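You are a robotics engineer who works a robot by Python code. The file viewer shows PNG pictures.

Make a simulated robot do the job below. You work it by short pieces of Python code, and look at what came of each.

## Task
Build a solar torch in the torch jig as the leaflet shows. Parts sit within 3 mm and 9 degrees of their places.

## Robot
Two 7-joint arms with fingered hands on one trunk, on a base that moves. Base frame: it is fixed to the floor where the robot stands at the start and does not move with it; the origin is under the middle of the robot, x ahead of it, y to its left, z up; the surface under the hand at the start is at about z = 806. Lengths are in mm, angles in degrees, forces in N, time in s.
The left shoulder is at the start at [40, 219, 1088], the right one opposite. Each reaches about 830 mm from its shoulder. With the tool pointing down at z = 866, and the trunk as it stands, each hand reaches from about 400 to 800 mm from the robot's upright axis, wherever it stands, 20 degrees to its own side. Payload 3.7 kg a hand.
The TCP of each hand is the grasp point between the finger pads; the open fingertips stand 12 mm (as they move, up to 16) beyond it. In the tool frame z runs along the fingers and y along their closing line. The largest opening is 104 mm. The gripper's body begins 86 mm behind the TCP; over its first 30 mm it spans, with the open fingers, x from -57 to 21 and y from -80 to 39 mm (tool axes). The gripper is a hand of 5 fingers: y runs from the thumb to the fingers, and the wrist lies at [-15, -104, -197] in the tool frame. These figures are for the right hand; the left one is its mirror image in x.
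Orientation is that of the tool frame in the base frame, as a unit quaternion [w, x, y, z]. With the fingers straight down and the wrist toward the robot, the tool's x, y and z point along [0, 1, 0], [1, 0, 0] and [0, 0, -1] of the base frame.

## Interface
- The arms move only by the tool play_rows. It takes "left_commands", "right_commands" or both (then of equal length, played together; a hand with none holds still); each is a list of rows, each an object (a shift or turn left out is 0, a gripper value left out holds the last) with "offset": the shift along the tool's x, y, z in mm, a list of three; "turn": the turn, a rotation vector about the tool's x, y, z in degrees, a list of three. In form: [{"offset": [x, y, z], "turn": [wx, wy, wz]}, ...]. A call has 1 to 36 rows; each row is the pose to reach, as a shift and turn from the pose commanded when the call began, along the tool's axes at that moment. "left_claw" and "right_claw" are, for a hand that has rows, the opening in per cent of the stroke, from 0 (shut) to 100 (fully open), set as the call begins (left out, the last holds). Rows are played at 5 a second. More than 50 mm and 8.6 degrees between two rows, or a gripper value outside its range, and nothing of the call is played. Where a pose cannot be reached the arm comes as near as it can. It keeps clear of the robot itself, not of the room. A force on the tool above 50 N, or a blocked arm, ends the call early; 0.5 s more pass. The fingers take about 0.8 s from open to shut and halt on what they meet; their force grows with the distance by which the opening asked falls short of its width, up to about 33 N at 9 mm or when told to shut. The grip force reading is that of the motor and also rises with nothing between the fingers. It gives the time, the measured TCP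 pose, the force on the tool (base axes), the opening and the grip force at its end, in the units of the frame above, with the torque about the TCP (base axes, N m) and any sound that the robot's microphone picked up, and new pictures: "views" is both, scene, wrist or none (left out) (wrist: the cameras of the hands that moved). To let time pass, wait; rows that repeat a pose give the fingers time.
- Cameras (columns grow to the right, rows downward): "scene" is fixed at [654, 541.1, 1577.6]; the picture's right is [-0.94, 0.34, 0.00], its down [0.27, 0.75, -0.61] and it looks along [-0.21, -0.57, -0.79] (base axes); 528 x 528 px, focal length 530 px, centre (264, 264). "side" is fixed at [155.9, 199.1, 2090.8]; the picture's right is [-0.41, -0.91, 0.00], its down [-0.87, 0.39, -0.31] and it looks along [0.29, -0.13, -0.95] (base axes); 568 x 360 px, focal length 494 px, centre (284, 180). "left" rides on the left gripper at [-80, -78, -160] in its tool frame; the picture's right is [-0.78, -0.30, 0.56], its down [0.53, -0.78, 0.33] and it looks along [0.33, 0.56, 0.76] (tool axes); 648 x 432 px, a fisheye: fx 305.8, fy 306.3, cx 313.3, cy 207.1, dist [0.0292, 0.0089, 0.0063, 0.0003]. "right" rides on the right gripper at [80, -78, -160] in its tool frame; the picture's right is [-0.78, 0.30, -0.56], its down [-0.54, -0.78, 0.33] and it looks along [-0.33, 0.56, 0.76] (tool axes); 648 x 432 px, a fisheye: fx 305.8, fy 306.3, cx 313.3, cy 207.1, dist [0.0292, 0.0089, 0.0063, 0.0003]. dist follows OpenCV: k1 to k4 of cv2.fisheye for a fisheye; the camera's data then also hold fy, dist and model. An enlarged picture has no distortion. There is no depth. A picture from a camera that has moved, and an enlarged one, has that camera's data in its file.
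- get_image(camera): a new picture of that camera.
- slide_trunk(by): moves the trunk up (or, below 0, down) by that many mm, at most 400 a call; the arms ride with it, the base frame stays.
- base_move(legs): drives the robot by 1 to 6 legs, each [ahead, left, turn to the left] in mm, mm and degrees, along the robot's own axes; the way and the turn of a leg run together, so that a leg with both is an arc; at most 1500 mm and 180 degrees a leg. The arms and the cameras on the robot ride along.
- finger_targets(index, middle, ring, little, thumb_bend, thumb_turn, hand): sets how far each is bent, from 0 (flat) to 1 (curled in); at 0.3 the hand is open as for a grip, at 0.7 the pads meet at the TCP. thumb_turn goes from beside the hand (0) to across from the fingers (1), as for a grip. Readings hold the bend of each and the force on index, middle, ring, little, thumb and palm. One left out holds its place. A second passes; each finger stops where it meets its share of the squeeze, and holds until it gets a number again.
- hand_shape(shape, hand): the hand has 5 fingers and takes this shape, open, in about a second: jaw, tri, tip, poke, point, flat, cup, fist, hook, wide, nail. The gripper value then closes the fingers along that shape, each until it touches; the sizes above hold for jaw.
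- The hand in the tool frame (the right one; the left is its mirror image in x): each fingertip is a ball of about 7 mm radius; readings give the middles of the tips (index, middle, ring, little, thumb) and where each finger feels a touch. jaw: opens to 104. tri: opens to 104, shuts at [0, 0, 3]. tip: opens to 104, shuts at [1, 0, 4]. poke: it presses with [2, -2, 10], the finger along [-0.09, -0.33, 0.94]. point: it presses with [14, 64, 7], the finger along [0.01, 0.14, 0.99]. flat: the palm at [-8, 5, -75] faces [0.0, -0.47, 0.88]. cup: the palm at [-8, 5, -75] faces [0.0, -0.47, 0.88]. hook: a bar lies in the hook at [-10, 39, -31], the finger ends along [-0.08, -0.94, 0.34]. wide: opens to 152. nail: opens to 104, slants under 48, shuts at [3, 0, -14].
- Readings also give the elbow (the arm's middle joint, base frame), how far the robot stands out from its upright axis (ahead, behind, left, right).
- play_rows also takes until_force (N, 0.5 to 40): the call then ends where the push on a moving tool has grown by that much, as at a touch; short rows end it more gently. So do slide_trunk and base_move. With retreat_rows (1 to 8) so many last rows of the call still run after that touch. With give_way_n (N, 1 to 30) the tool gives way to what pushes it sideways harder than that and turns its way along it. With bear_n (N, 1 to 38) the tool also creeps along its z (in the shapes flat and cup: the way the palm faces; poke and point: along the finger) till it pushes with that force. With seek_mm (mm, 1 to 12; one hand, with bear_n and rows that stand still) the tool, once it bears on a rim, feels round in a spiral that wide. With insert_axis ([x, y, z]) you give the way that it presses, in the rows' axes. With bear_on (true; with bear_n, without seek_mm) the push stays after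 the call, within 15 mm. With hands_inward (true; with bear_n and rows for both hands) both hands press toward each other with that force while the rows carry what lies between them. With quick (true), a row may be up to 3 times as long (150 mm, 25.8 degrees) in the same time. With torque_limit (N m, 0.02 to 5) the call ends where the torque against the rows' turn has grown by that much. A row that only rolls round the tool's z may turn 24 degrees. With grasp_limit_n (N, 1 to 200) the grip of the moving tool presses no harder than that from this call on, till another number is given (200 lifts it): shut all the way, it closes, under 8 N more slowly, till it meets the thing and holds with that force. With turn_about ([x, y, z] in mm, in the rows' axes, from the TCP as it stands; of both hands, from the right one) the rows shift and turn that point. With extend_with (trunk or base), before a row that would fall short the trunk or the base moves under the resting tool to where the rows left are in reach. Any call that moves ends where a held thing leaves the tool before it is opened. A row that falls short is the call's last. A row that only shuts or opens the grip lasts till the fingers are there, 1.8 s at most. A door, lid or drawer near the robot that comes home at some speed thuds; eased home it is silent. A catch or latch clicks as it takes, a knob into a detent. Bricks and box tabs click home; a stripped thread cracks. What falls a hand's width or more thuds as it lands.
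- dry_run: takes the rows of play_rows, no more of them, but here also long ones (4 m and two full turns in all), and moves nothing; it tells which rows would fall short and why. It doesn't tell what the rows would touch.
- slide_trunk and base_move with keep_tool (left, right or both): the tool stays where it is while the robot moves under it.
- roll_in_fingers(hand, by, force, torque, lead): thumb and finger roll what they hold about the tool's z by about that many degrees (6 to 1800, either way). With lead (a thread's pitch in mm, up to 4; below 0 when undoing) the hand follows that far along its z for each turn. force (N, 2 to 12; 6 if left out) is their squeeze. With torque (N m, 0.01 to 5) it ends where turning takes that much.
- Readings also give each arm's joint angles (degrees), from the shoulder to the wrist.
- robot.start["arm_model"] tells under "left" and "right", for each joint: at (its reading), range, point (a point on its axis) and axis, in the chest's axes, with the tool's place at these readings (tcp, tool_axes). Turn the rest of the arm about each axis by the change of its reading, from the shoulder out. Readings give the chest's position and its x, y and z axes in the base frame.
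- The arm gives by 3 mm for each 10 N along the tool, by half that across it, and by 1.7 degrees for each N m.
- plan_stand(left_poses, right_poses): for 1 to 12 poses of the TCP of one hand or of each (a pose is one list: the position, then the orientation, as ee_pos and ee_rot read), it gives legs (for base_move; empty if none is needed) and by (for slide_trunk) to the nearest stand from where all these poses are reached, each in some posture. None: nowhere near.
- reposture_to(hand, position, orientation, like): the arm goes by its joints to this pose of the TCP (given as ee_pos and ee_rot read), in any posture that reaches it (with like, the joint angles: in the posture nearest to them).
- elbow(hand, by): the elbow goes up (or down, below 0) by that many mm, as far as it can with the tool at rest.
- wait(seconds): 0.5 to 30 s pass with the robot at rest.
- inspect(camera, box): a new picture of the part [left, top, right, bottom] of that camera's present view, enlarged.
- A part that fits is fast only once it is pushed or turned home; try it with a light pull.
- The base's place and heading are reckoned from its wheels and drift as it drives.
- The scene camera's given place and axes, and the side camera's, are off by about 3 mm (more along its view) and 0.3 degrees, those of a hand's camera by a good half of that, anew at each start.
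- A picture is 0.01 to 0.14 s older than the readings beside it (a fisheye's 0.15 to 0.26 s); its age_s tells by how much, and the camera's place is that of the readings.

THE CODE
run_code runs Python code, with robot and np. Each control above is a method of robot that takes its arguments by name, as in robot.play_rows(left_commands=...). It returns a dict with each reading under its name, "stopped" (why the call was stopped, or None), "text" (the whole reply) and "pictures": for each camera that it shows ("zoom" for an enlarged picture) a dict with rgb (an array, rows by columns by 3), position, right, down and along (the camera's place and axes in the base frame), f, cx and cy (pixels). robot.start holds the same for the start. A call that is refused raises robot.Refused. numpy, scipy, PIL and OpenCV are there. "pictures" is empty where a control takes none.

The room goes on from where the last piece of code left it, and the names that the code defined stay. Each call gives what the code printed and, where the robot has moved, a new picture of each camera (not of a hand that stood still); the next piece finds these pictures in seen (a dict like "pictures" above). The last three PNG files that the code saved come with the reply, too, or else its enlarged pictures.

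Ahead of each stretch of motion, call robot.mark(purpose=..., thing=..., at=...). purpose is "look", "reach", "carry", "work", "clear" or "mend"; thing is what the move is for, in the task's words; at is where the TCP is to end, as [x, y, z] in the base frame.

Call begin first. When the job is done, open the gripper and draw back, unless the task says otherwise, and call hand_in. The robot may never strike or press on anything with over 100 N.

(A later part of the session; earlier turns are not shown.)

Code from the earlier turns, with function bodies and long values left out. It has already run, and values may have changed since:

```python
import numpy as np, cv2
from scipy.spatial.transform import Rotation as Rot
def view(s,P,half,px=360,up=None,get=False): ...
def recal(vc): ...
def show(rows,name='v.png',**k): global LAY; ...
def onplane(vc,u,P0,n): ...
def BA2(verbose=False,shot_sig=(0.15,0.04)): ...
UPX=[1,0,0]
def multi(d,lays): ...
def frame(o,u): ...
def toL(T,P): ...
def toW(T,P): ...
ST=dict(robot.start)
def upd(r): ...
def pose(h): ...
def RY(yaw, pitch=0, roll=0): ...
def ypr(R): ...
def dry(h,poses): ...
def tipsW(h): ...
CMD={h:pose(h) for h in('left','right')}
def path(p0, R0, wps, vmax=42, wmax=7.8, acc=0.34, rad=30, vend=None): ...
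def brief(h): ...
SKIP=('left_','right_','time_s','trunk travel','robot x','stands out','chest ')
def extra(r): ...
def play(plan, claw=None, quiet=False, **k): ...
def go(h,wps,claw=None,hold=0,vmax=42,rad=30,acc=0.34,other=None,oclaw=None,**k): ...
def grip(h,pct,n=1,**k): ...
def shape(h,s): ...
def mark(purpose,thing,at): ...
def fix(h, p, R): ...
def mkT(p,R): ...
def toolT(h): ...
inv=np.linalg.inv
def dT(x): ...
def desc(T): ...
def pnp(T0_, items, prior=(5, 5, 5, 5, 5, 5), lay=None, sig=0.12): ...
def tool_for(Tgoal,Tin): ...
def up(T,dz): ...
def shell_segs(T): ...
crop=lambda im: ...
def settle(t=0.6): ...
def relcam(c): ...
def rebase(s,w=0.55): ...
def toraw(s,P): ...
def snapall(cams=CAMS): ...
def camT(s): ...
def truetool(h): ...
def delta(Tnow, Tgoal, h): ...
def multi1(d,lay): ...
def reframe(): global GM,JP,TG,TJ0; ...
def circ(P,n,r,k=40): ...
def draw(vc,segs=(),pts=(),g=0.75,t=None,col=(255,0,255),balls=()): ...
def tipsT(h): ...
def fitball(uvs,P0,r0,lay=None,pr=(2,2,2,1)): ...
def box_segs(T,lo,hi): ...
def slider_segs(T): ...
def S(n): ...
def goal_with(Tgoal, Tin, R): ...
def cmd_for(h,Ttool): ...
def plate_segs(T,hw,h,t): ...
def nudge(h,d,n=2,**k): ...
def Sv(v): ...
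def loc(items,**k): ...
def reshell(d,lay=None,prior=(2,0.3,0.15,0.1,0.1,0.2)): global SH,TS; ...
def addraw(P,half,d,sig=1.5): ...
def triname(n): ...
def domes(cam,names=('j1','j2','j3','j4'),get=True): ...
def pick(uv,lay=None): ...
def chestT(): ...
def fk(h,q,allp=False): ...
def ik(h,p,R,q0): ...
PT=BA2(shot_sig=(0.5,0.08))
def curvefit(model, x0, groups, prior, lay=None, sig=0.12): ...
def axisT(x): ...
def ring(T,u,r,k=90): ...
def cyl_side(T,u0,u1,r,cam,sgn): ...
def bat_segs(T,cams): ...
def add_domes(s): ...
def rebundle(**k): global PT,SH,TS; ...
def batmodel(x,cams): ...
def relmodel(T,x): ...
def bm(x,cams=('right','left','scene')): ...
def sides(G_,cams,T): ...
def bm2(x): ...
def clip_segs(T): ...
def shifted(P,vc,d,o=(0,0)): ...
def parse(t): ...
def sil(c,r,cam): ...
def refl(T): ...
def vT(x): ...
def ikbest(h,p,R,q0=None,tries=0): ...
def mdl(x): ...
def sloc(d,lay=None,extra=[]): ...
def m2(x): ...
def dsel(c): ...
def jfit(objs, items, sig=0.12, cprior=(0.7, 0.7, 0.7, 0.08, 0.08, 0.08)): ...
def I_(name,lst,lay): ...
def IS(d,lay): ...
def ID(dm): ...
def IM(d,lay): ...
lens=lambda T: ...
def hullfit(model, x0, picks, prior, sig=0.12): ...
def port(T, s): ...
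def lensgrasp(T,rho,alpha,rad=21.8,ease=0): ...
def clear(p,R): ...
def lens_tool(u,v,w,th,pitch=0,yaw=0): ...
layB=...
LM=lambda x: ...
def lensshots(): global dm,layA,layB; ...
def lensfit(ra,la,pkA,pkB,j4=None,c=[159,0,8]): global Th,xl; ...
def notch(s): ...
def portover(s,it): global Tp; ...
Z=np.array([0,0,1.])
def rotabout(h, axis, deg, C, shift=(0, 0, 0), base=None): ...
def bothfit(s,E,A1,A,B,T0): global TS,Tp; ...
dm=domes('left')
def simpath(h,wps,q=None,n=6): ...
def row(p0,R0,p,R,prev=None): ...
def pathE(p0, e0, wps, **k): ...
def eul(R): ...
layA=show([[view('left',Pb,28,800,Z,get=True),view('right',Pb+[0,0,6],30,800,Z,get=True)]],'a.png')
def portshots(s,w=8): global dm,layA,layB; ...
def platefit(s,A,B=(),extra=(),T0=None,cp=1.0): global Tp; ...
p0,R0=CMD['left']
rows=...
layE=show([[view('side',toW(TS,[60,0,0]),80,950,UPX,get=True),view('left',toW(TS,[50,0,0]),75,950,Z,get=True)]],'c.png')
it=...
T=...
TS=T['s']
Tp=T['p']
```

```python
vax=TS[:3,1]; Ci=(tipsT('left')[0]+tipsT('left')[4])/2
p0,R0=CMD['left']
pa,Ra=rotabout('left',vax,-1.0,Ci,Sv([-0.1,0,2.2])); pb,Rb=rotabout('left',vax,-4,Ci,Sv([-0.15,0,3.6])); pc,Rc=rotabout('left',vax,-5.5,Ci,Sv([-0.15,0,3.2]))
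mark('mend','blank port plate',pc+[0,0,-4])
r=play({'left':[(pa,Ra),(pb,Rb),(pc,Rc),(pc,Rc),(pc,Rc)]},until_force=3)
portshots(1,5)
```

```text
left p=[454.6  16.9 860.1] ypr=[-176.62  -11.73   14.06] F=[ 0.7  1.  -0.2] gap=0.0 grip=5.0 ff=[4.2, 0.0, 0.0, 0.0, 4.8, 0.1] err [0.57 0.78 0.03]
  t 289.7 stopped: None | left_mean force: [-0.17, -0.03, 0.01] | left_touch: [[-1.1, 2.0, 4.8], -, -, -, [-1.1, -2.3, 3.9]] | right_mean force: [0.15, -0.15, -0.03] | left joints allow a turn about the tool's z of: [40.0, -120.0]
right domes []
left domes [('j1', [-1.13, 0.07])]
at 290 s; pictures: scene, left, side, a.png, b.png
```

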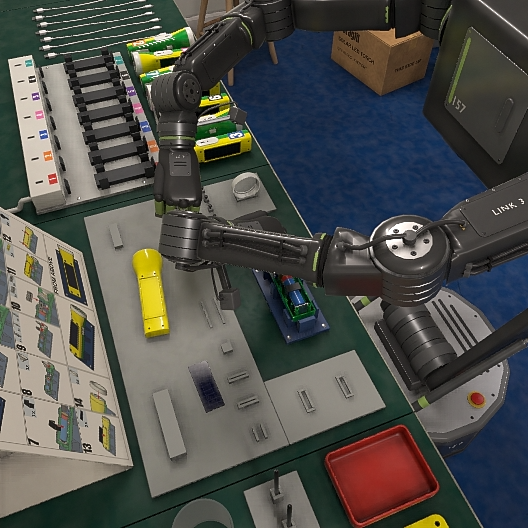

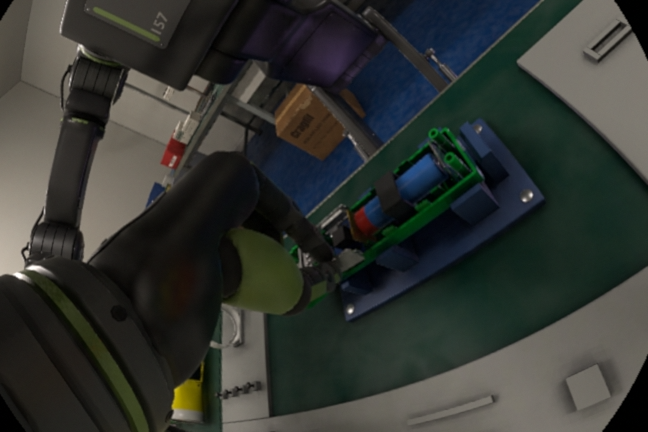

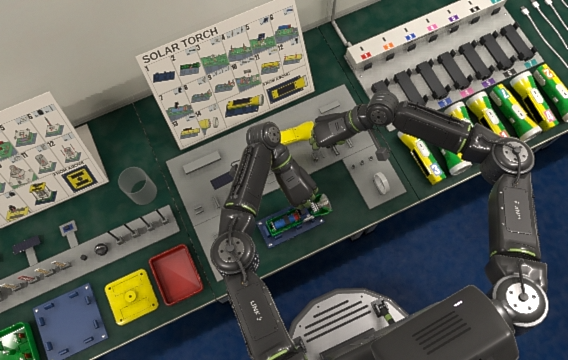

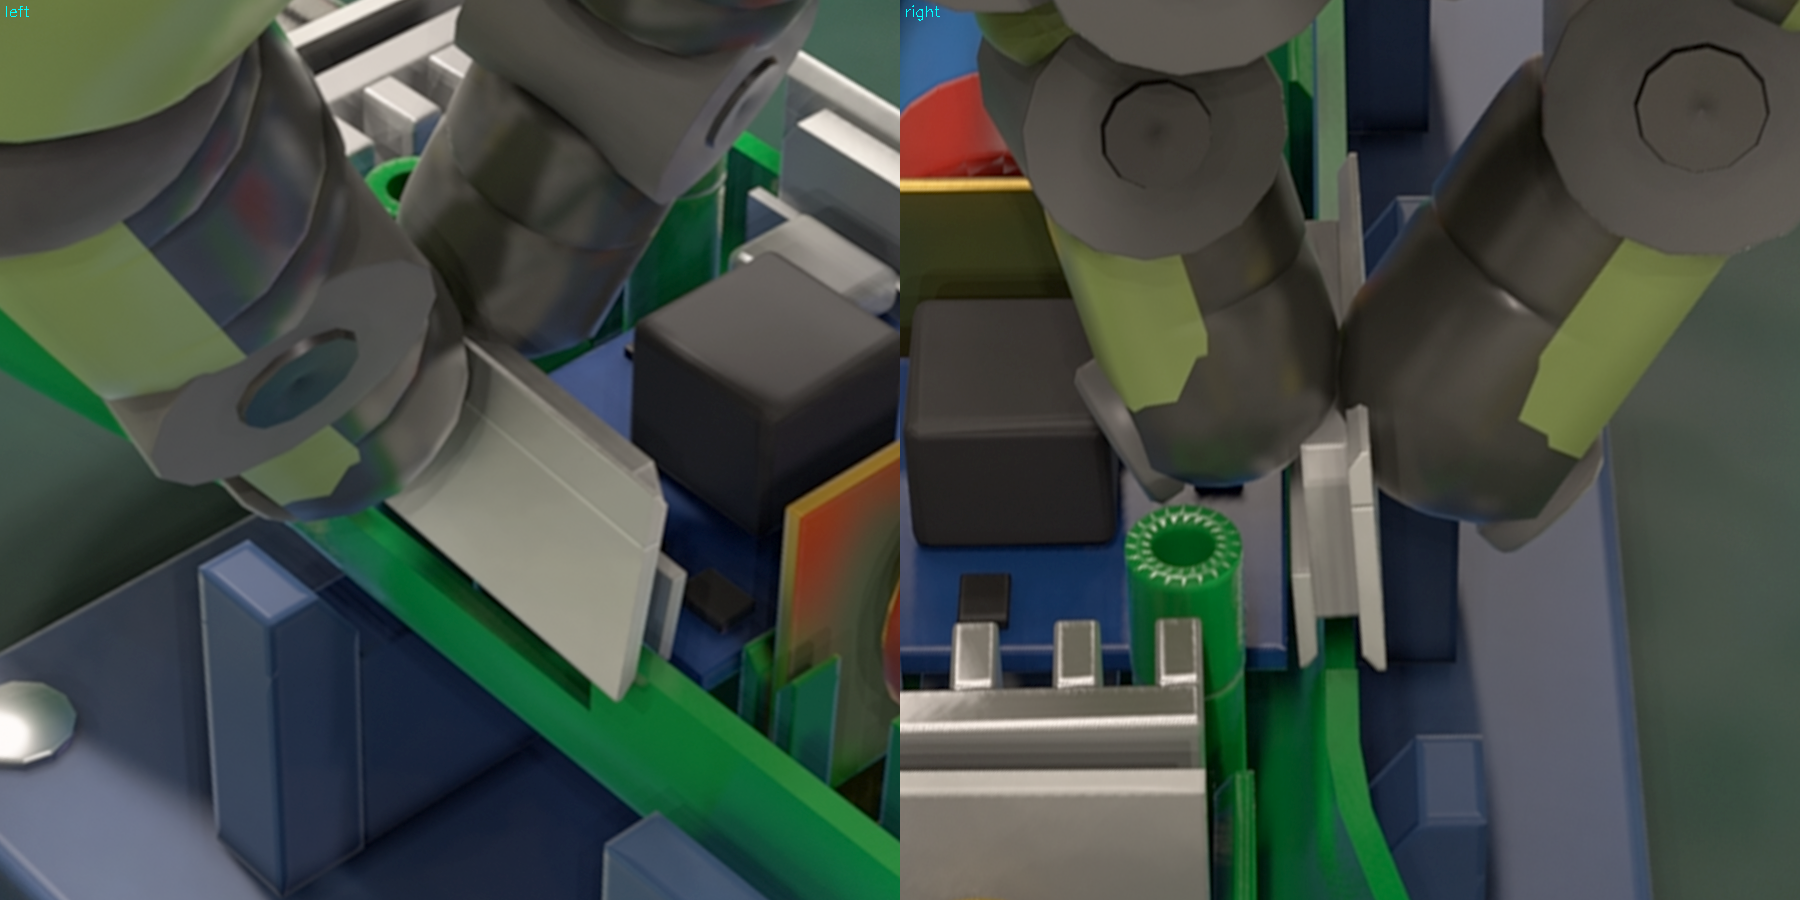

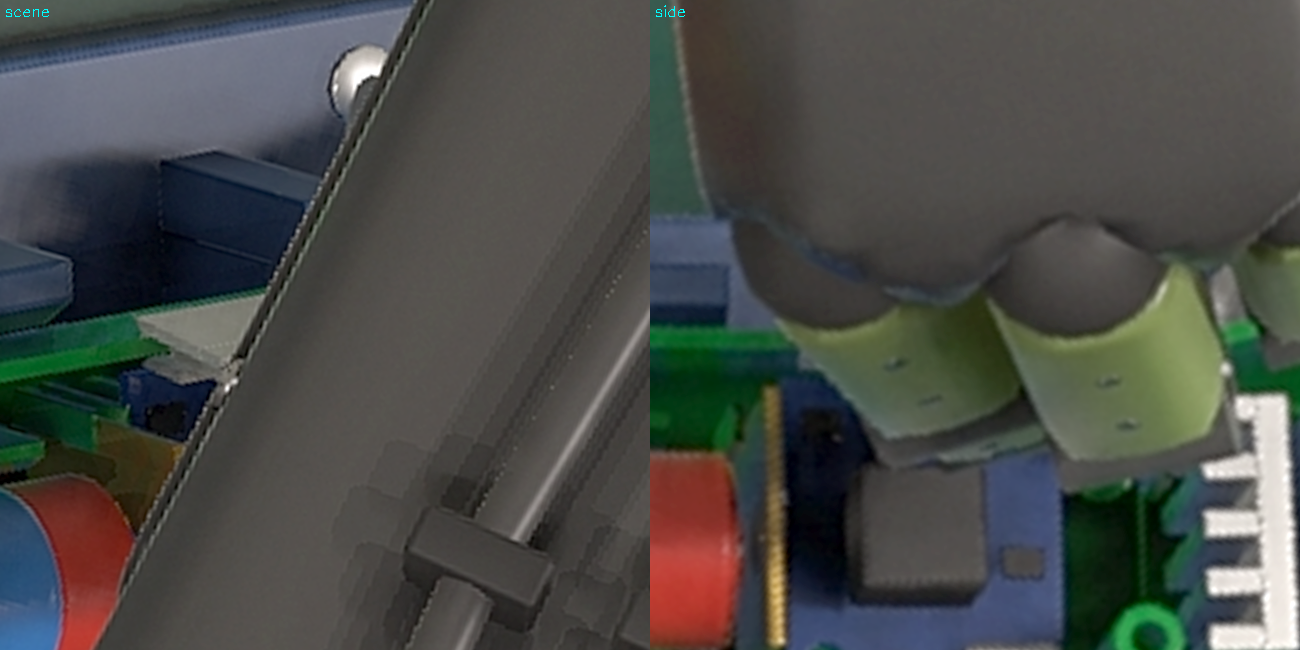

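```python
import time
import glob
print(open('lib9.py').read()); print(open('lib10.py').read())
print(desc(inv(TS)@Tp))
```

```text
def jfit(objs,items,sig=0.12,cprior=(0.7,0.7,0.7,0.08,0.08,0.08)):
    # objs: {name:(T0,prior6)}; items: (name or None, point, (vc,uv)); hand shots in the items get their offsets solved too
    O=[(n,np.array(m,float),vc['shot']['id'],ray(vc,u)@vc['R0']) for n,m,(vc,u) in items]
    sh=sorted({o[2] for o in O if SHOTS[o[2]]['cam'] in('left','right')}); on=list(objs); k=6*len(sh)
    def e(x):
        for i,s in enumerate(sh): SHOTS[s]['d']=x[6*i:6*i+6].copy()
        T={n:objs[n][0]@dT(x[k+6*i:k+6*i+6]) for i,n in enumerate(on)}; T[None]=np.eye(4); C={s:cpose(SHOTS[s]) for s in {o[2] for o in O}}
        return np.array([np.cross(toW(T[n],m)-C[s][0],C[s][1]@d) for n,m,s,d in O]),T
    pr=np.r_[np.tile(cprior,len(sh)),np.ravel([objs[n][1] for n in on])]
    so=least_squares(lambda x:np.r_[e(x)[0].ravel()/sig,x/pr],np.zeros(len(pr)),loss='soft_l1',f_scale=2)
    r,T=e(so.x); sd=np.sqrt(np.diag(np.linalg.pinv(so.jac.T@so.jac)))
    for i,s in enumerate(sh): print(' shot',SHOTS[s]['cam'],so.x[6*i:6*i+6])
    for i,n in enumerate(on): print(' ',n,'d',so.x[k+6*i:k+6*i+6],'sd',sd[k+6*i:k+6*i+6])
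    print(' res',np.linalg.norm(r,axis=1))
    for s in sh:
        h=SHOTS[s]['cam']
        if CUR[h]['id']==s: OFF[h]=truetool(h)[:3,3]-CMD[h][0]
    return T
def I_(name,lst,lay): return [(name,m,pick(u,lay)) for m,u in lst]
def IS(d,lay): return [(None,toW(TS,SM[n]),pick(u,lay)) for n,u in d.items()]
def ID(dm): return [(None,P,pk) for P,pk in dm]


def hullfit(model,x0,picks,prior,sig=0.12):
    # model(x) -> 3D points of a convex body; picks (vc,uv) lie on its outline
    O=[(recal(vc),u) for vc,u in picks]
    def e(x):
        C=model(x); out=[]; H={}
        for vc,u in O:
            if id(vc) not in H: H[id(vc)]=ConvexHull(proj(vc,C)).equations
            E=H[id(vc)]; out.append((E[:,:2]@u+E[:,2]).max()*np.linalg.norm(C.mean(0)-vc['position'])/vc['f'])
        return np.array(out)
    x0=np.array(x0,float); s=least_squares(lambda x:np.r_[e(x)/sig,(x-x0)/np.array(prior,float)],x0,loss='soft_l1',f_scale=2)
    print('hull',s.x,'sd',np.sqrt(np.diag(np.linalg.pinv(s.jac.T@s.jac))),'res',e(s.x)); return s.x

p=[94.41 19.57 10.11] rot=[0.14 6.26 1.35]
at 290 s; pictures: none, as the robot has not moved
```

View a.png

```text
The path a.png is not an absolute path, it should start with `/`. Maybe you meant /a.png?
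```

```python
import os; print(os.getcwd())
A=[([14.5,2.4,2.2],(1368,450)),([14.5,2.3,-13.3],(1383,670)),([-14.5,2.4,2.2],(1355,154)),([14,-2.0,-6.95],(1302,574)),([14,-2.2,-13.3],(1303,667)),
   ([-14.5,2.4,2.2],(653,502)),([-14.5,2.3,-13.3],(617,700)),([-14,-2.0,-6.95],(686,571))]
B=[([-14.5,2.3,-13.3],(139,318))]
extra=IS({'ff':(1183,544),'nff':(1357,671)},layA)+[(None,toW(TS,[83.4,20.4,-6.4]),pick((589,708),layA))]
Tp_old=Tp.copy()
T0=TS@dT(np.array([95,19.6,12.5,0,-6,0.]))
platefit(1,A,B,extra,T0)
show([[l[2] for l in layA]],'raw.png')
```

```text
/workdir/runs/start0
 shot left [ 0.27  0.63  1.69 -0.06  0.01 -0.04]
 shot right [ 0.62 -0.31  0.46 -0.01  0.01  0.02]
  p d [-1.81 -0.76  0.26  2.03  0.74  0.8 ] sd [0.1  0.1  0.11 0.43 0.4  0.25]
 res [0.09 0.07 0.08 0.28 0.23 0.1  0.1  0.29 0.03 0.32 0.2  0.46 0.08]
plate p=[93.17 18.84 12.57] rot=[ 1.98 -5.26  0.91]
tips [[99.38 12.05 13.69]
 [99.42 26.13 11.98]] in plate [[ 6.19 -6.86  0.78]
 [ 6.27  7.15 -1.42]]
core bottom front, rear [[106.23  19.44   1.54]
 [ 82.34  19.1   -0.67]]
at 290 s; pictures: a.png, raw.png
```

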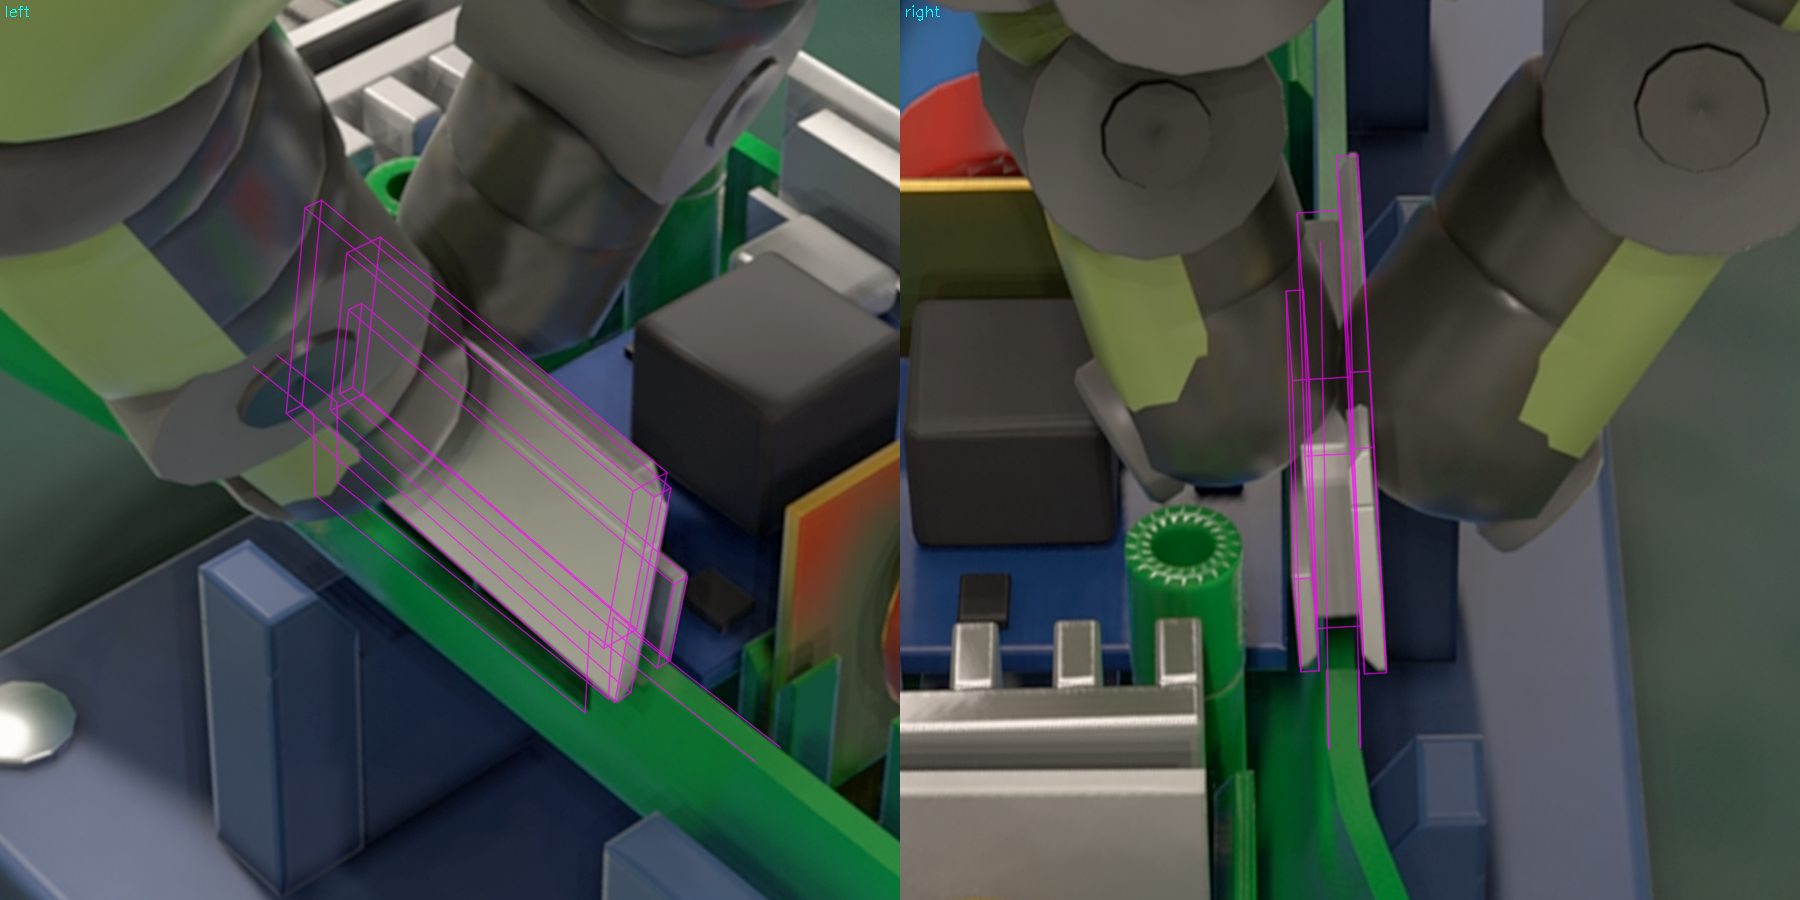

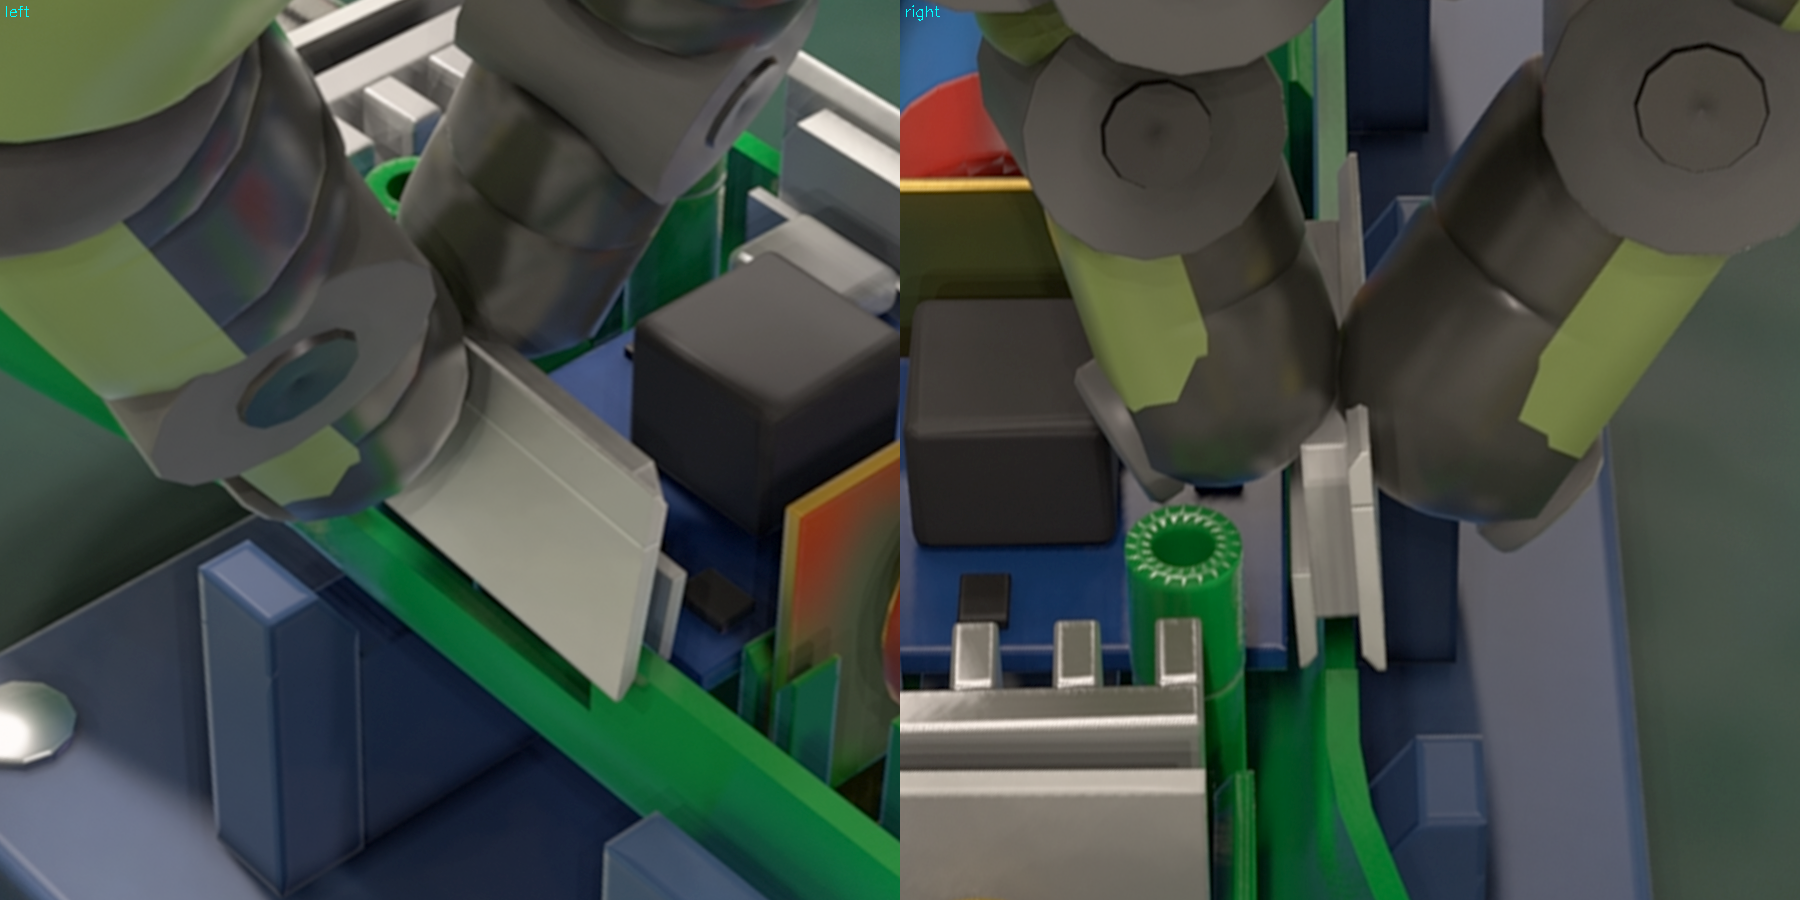

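```python
C=toW(Tp,np.array([-12,0,-12.2]))
pg,Rg=rotabout('left',TS[:3,1],-2.3,C,Sv([1.65,0.15,0.3]))
mark('mend','far port plate',pg)
pc,Rc=CMD['left']
pm,Rm=rotabout('left',TS[:3,1],-1.2,C,Sv([0.7,0.05,0.5]))
Tin_a=inv(truetool('left'))@Tp
r=play({'left':[(pm,Rm),(pg,Rg),(pg,Rg)]})
print(r['text'][:900])
portshots(1)
```

```text
left p=[454.5  14.8 860.3] ypr=[-177.07  -12.07   16.39] F=[ 0.5 -0.2  0. ] gap=0.0 grip=5.4 ff=[4.3, 0.0, 0.0, 0.0, 4.8, 0.0] err [ 0.31 -0.36 -0.77]
Traceback (most recent call last):
  File "code264", line 7, in <module>
    r=play({'left':[(pm,Rm),(pg,Rg),(pg,Rg)]})
TypeError: 'list' object is not callable
at 291 s; pictures: scene, side
```

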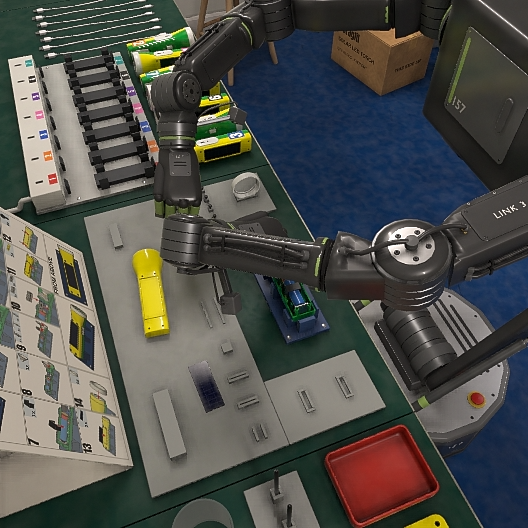

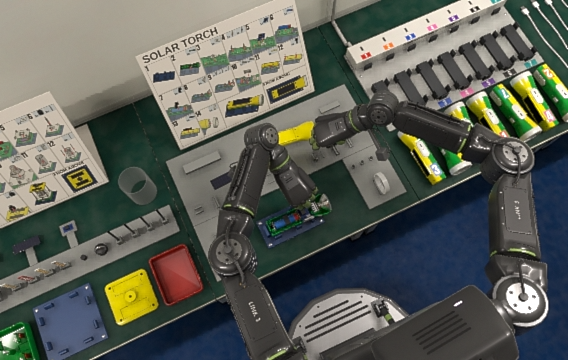

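```python
def extra(r): return ' | '.join(l for l in r['text'].split('\n') if l.strip() and (not l.startswith(SKIP) or 'touch' in l.split(':')[0] or 'mean' in l.split(':')[0]))
portshots(1)
```

```text
right domes []
left domes [('j1', [-0.19, 0.84])]
at 291 s; pictures: a.png, b.png
```

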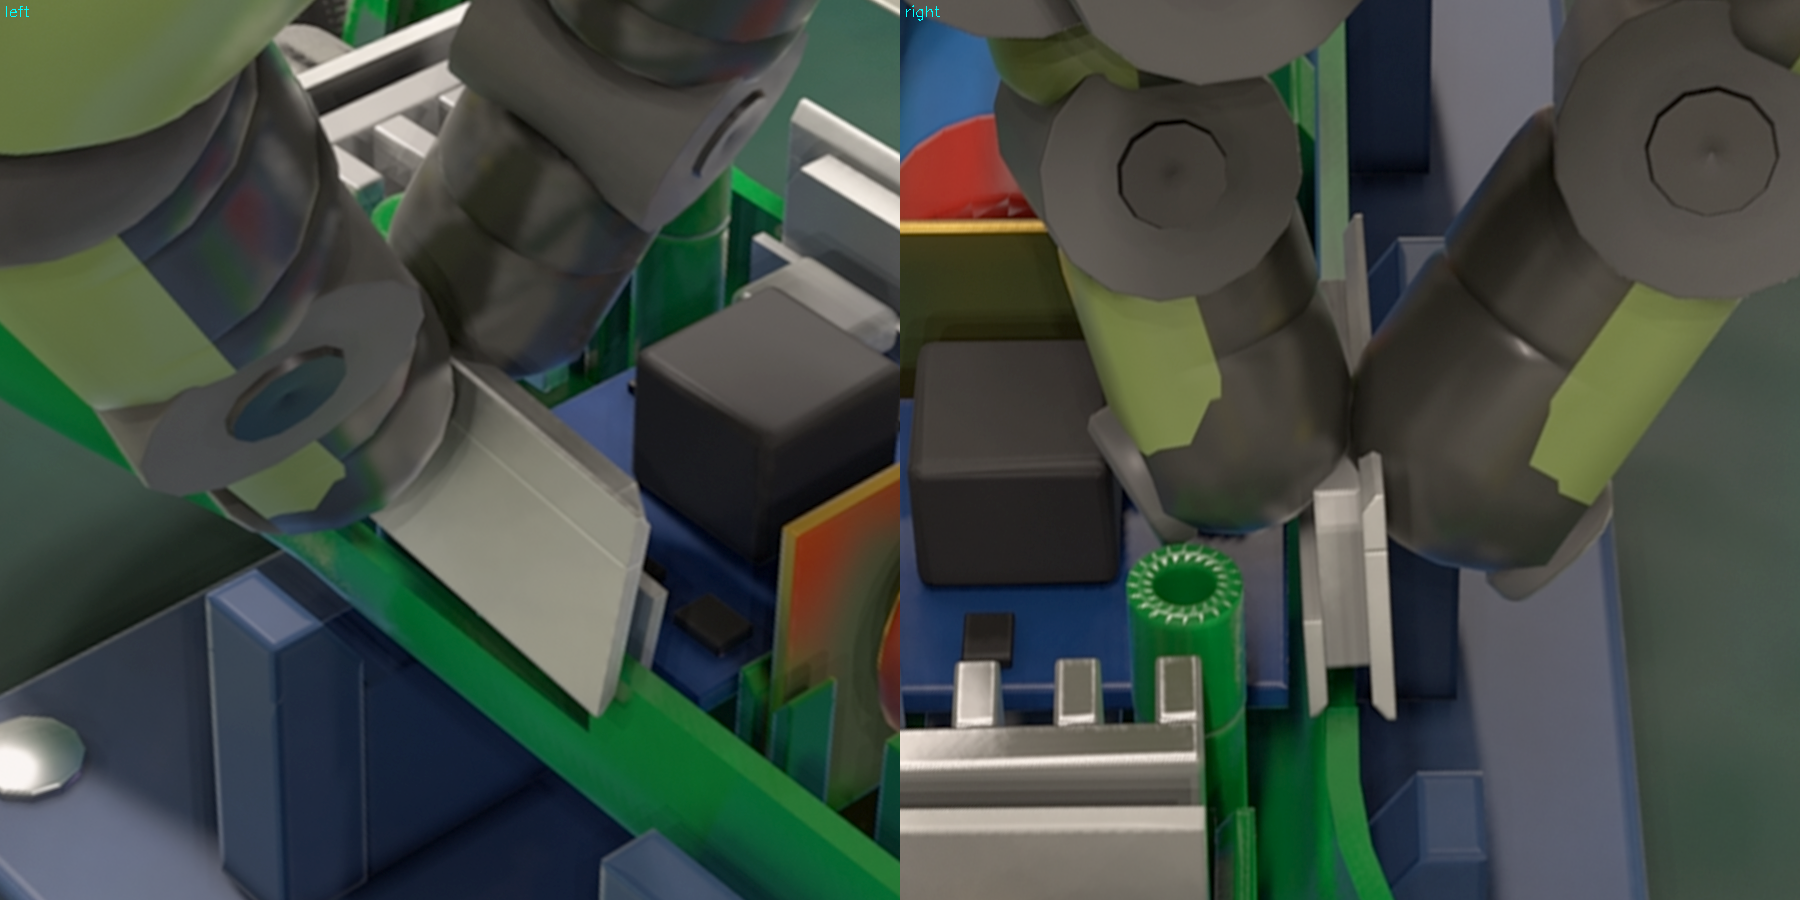

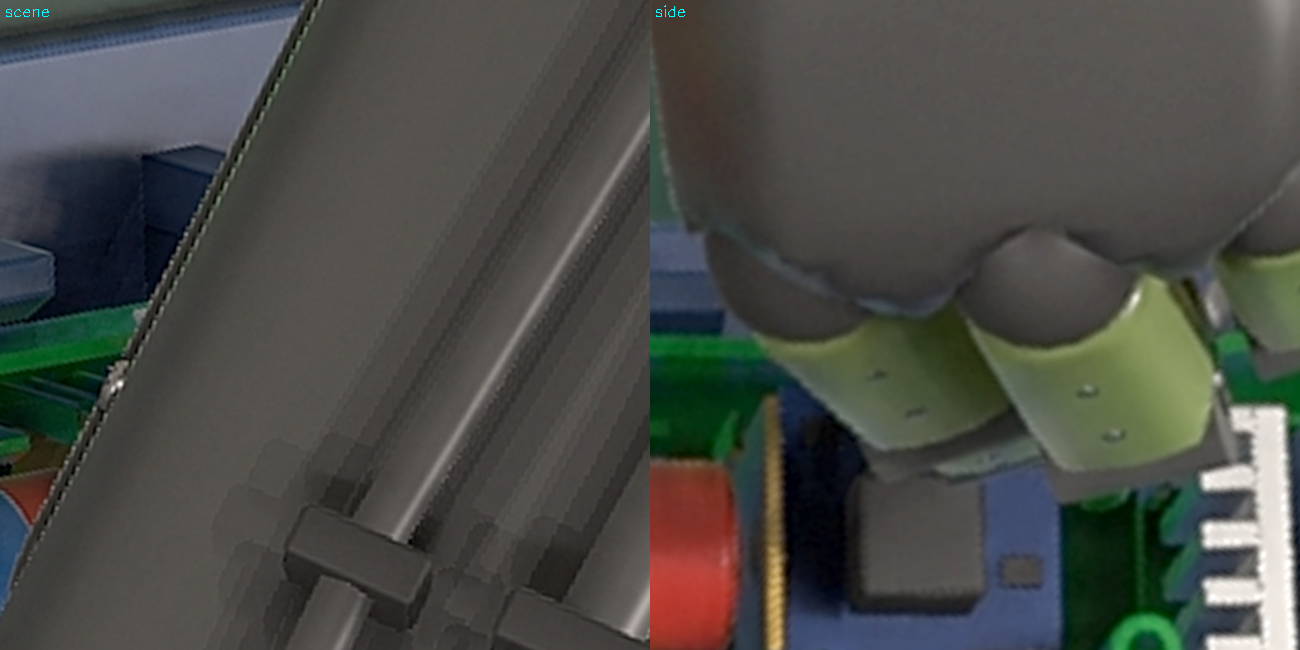

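```python
A=[([14.5,2.4,2.2],(1380,496)),([14.5,2.3,-13.3],(1394,717)),([-14.5,2.4,2.2],(1361,216)),([14,-2.0,-6.95],(1313,621)),([14,-2.2,-13.3],(1315,715)),
   ([-14.5,2.4,2.2],(636,522)),([-14.5,2.3,-13.3],(599,716)),([-14,-2.0,-6.95],(667,591))]
ex=IS({'ff':(1185,583),'nff':(1359,708)},layA)+[(None,toW(TS,[83.4,20.4,-6.4]),pick((589,728),layA))]
T0=truetool('left')@Tin_a
print(desc(inv(TS)@T0))
platefit(1,A,[],ex,T0)
print(ST['left_finger_touches'] if 'left_finger_touches' in ST else [k for k in ST if 'left' in k])
```

```text
p=[93.76 18.83 13.91] rot=[ 1.7  -7.62  0.94]
 shot left [ 1.18  0.81  0.88 -0.11  0.03 -0.1 ]
 shot right [ 0.94 -0.06 -0.18 -0.01  0.    0.02]
  p d [-0.13  0.4  -1.69  0.07  0.53  0.64] sd [0.14 0.11 0.13 0.5  0.41 0.31]
 res [0.18 0.02 0.06 0.3  0.29 0.05 0.07 0.29 0.08 0.34 0.1  0.47]
plate p=[93.85 19.28 12.24] rot=[ 1.72 -7.1   1.59]
tips [[100.27  12.49  13.45]
 [100.35  26.56  11.69]] in plate [[ 6.35 -6.93  0.63]
 [ 6.57  7.07 -1.57]]
core bottom front, rear [[107.25  19.97   1.62]
 [ 83.45  19.35  -1.35]]
['left_ee_pos', 'left_ee_rot', 'left_force', 'left_wrist_torque', 'left_finger_gap', 'left_grasp_force', 'left_shape', 'left_bend', 'left_finger forces', 'left_fingertips', 'left_joint angles', 'left_elbow', 'trunk travel left (down, up)', "left joints allow a turn about the tool's z of", 'left_mean force', 'left_touch', 'stopped in row 4 (left hand)', 'stopped in row 12 (left hand)', 'left hand out of reach, approached as far as the arm can', 'stopped in row 7 (left hand)', 'stopped in row 5 (left hand)', 'stopped in row 1 (left hand)', 'stopped in row 6 (left hand)', 'stopped in row 9 (left hand)']
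at 291 s; pictures: a.png
```

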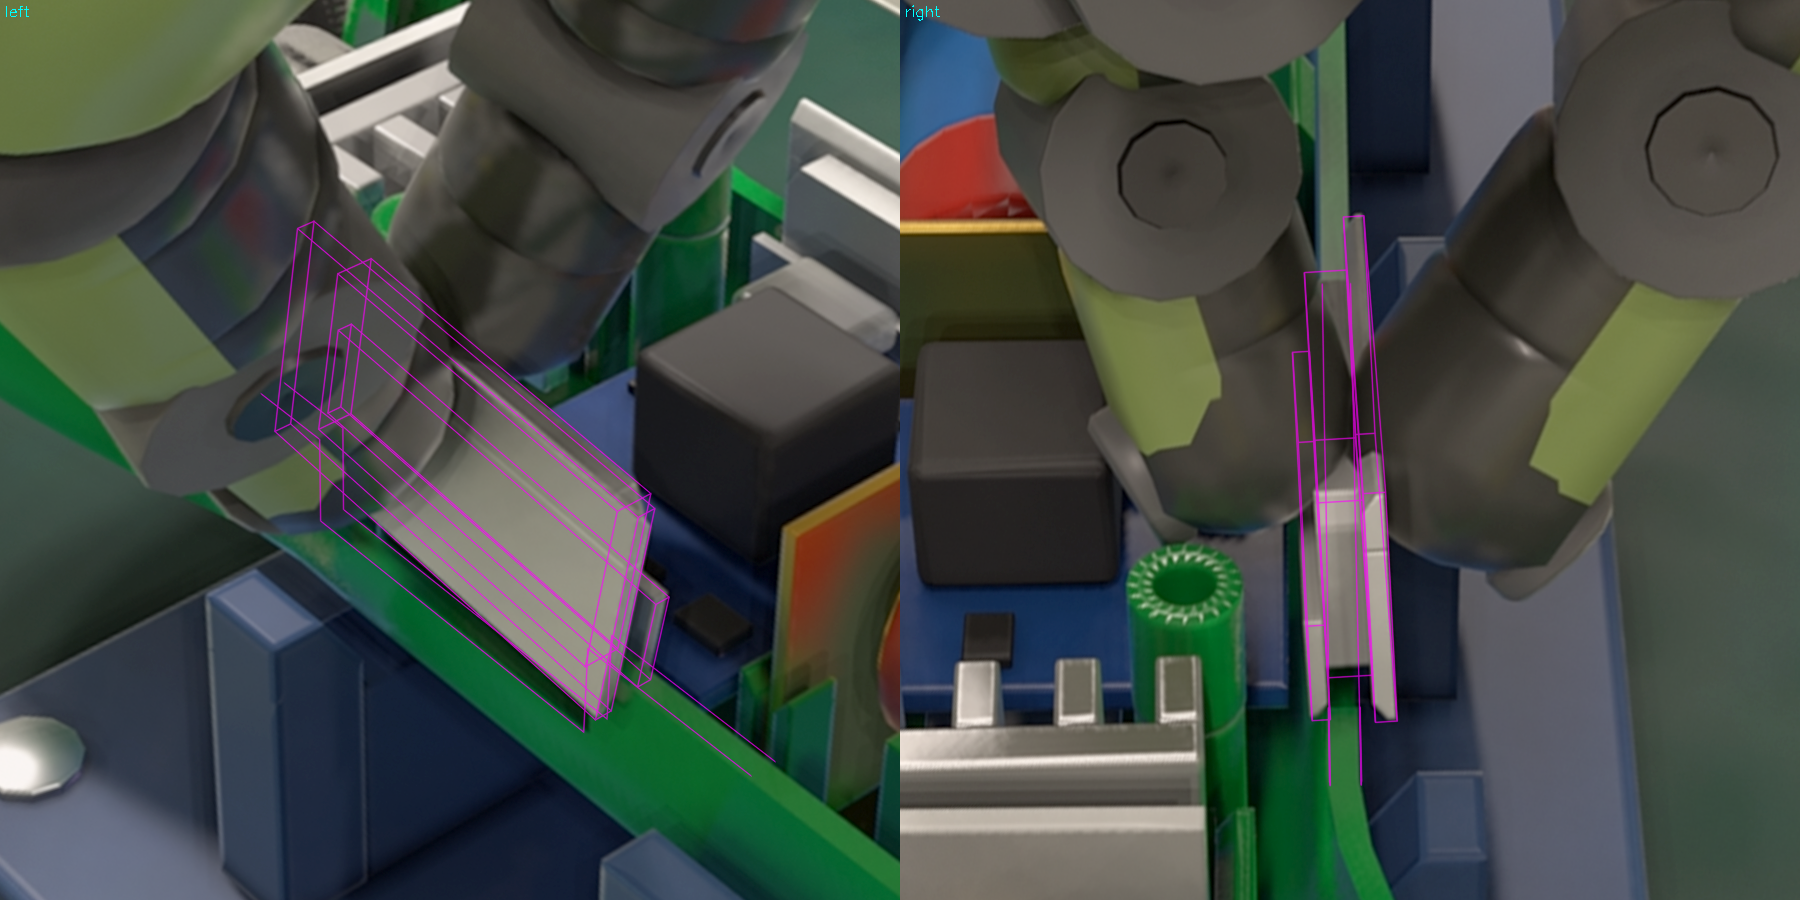

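```python
Tin_a=inv(truetool('left'))@Tp
d=Sv([0.2,-0.25,-3.4]); mark('carry','far port plate',CMD['left'][0]+d)
r=nudge('left',d,4,until_force=2.5)
portshots(1)
```

```text
left p=[454.9  15.2 857.1] ypr=[-177.07  -11.99   16.48] F=[ 0.1  0.6 -0.3] gap=0.0 grip=5.1 ff=[4.5, 0.0, 0.0, 0.0, 4.7, 0.0] err [ 0.91  0.26 -0.57]
  t 291.8 stopped: None | left_touch: [[-0.6, 1.8, 5.7], -, -, -, [-0.5, -2.2, 3.4]] | left joints allow a turn about the tool's z of: [40.0, -120.0]
right domes []
left domes [('j1', [-0.21, -0.74])]
at 292 s; pictures: scene, side, a.png, b.png
```

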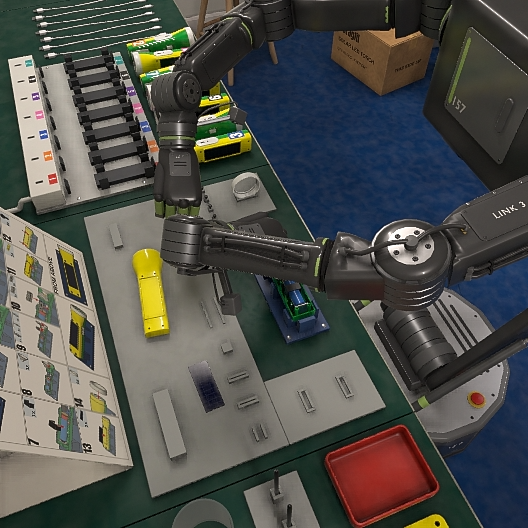

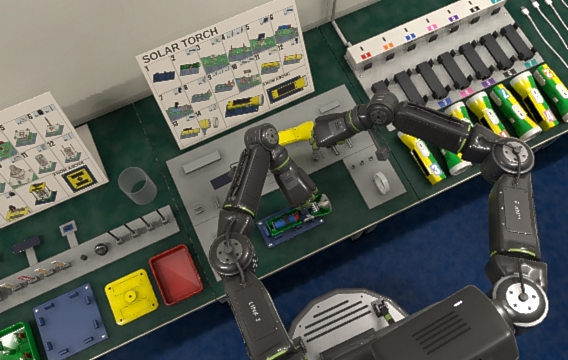

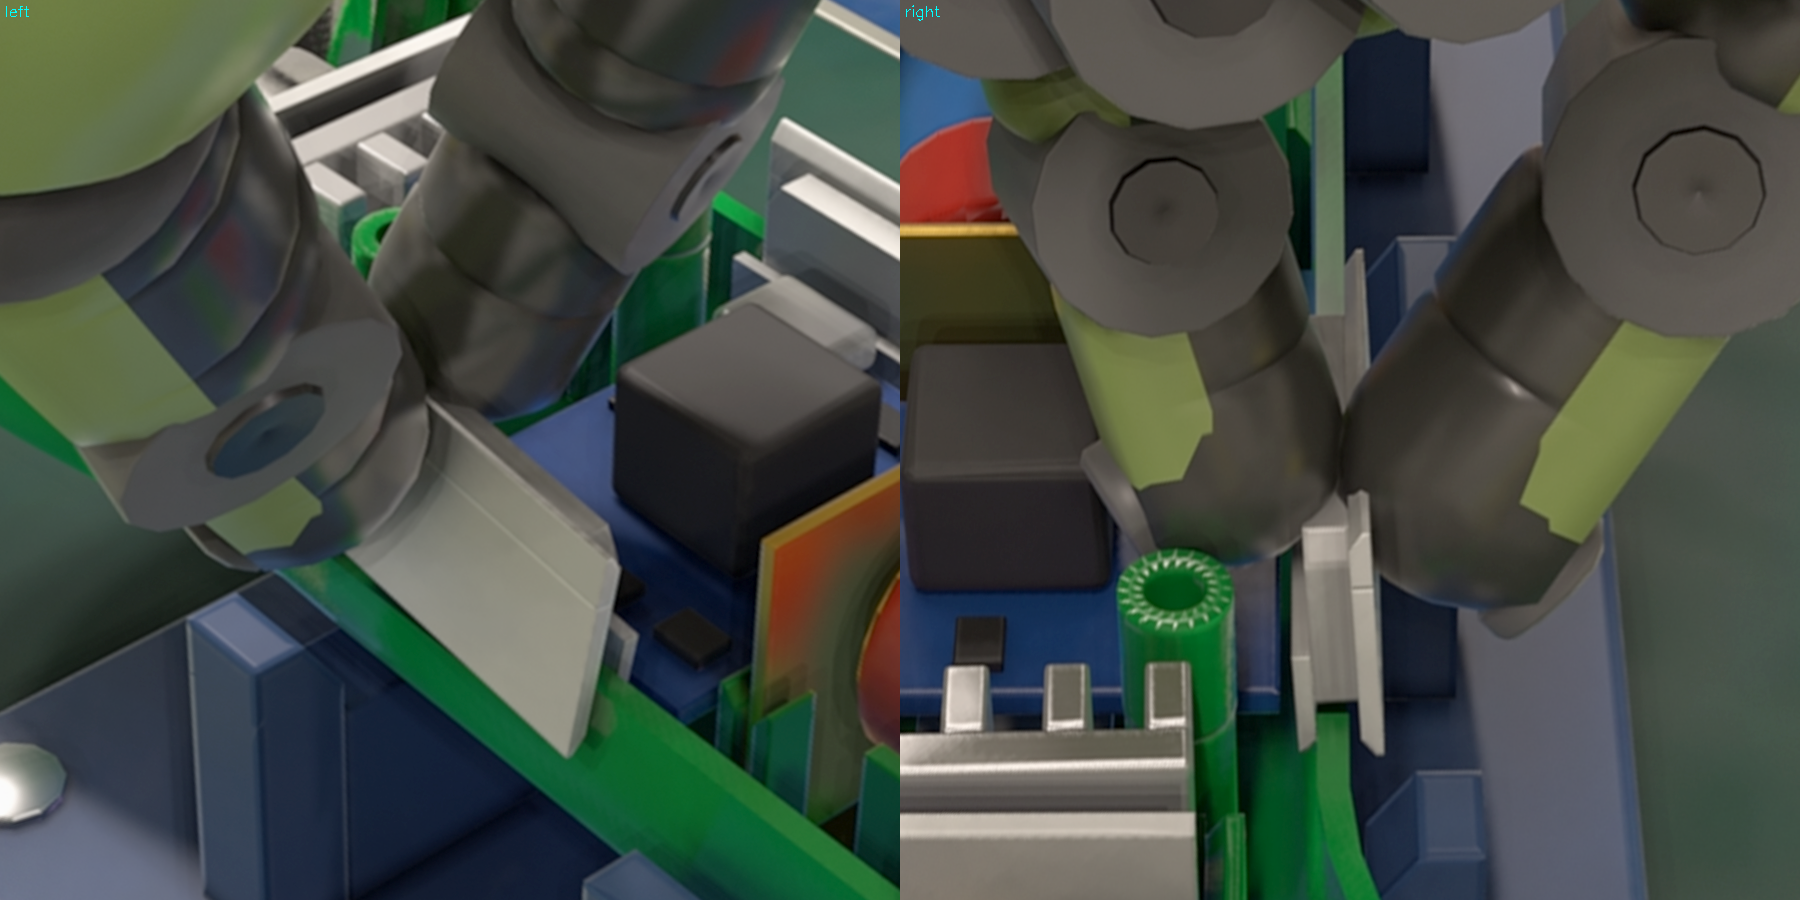

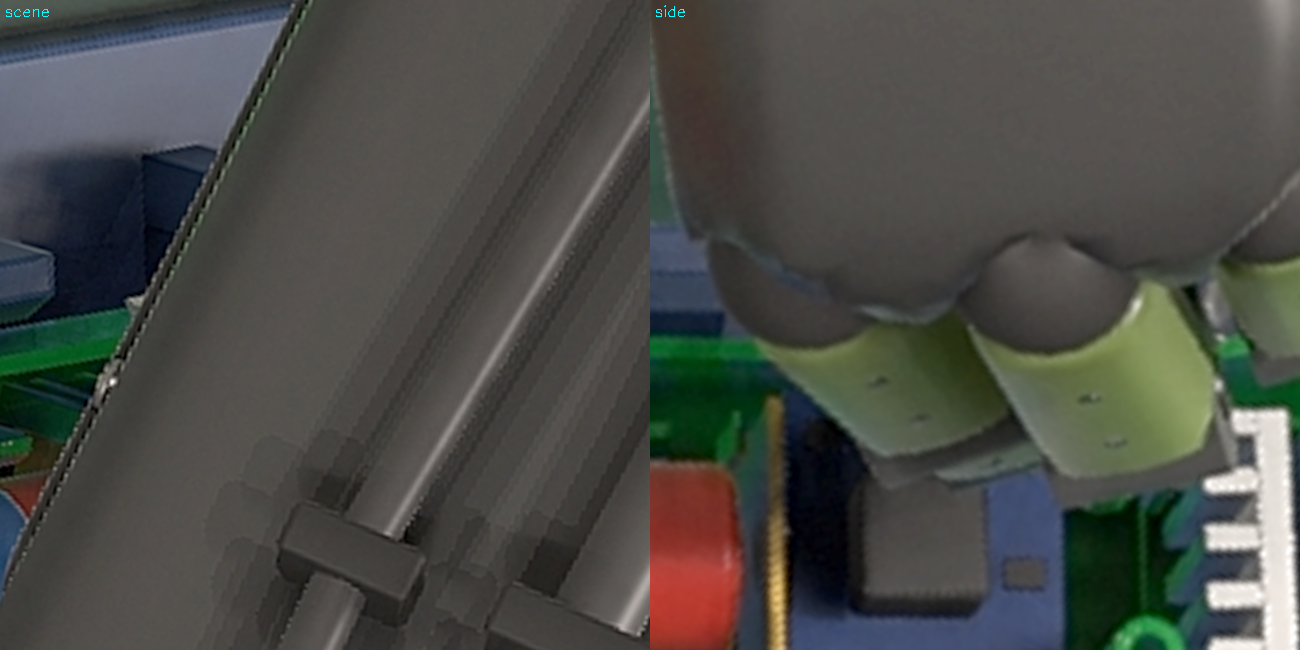

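```python
A=[([14.5,2.4,2.2],(1368,533)),([14.5,2.3,-13.3],(1383,754)),([-14.5,2.4,2.2],(1362,250)),([14,-2.0,-6.95],(1301,657)),([14,-2.2,-13.3],(1303,749)),
   ([-14.5,2.4,2.2],(608,562)),([-14.5,2.3,-13.3],(571,756)),([-14,-2.0,-6.95],(637,630))]
TS_old=TS.copy()
TS=TS@dT(np.array([0.4,-0.3,0,0,0,-0.15]))
ex=IS({'ff':(1175,589),'nff':(1348,714)},layA)
T0=truetool('left')@Tin_a
print(desc(inv(TS)@T0))
platefit(1,A,[],ex,T0)
```

```text
p=[93.63 20.27 11.18] rot=[ 1.75 -7.24  1.68]
 shot left [-0.32 -0.44  0.48 -0.01  0.   -0.03]
 shot right [ 1.01 -0.02 -0.3   0.01  0.01  0.01]
  p d [ 0.85 -0.91 -0.58 -0.13  0.23 -1.11] sd [0.43 0.11 0.32 0.49 0.41 0.32]
 res [0.05 0.03 0.05 0.27 0.13 0.05 0.25 0.09 0.2  0.11 0.61]
plate p=[94.57 19.4  10.69] rot=[ 1.69 -7.    0.57]
tips [[100.27  12.85  12.55]
 [101.44  27.74  10.64]] in plate [[ 5.83 -6.56  1.35]
 [ 6.88  8.26 -1.14]]
core bottom front, rear [[107.96  19.86   0.05]
 [ 84.14  19.67  -2.88]]
at 292 s; pictures: a.png
```

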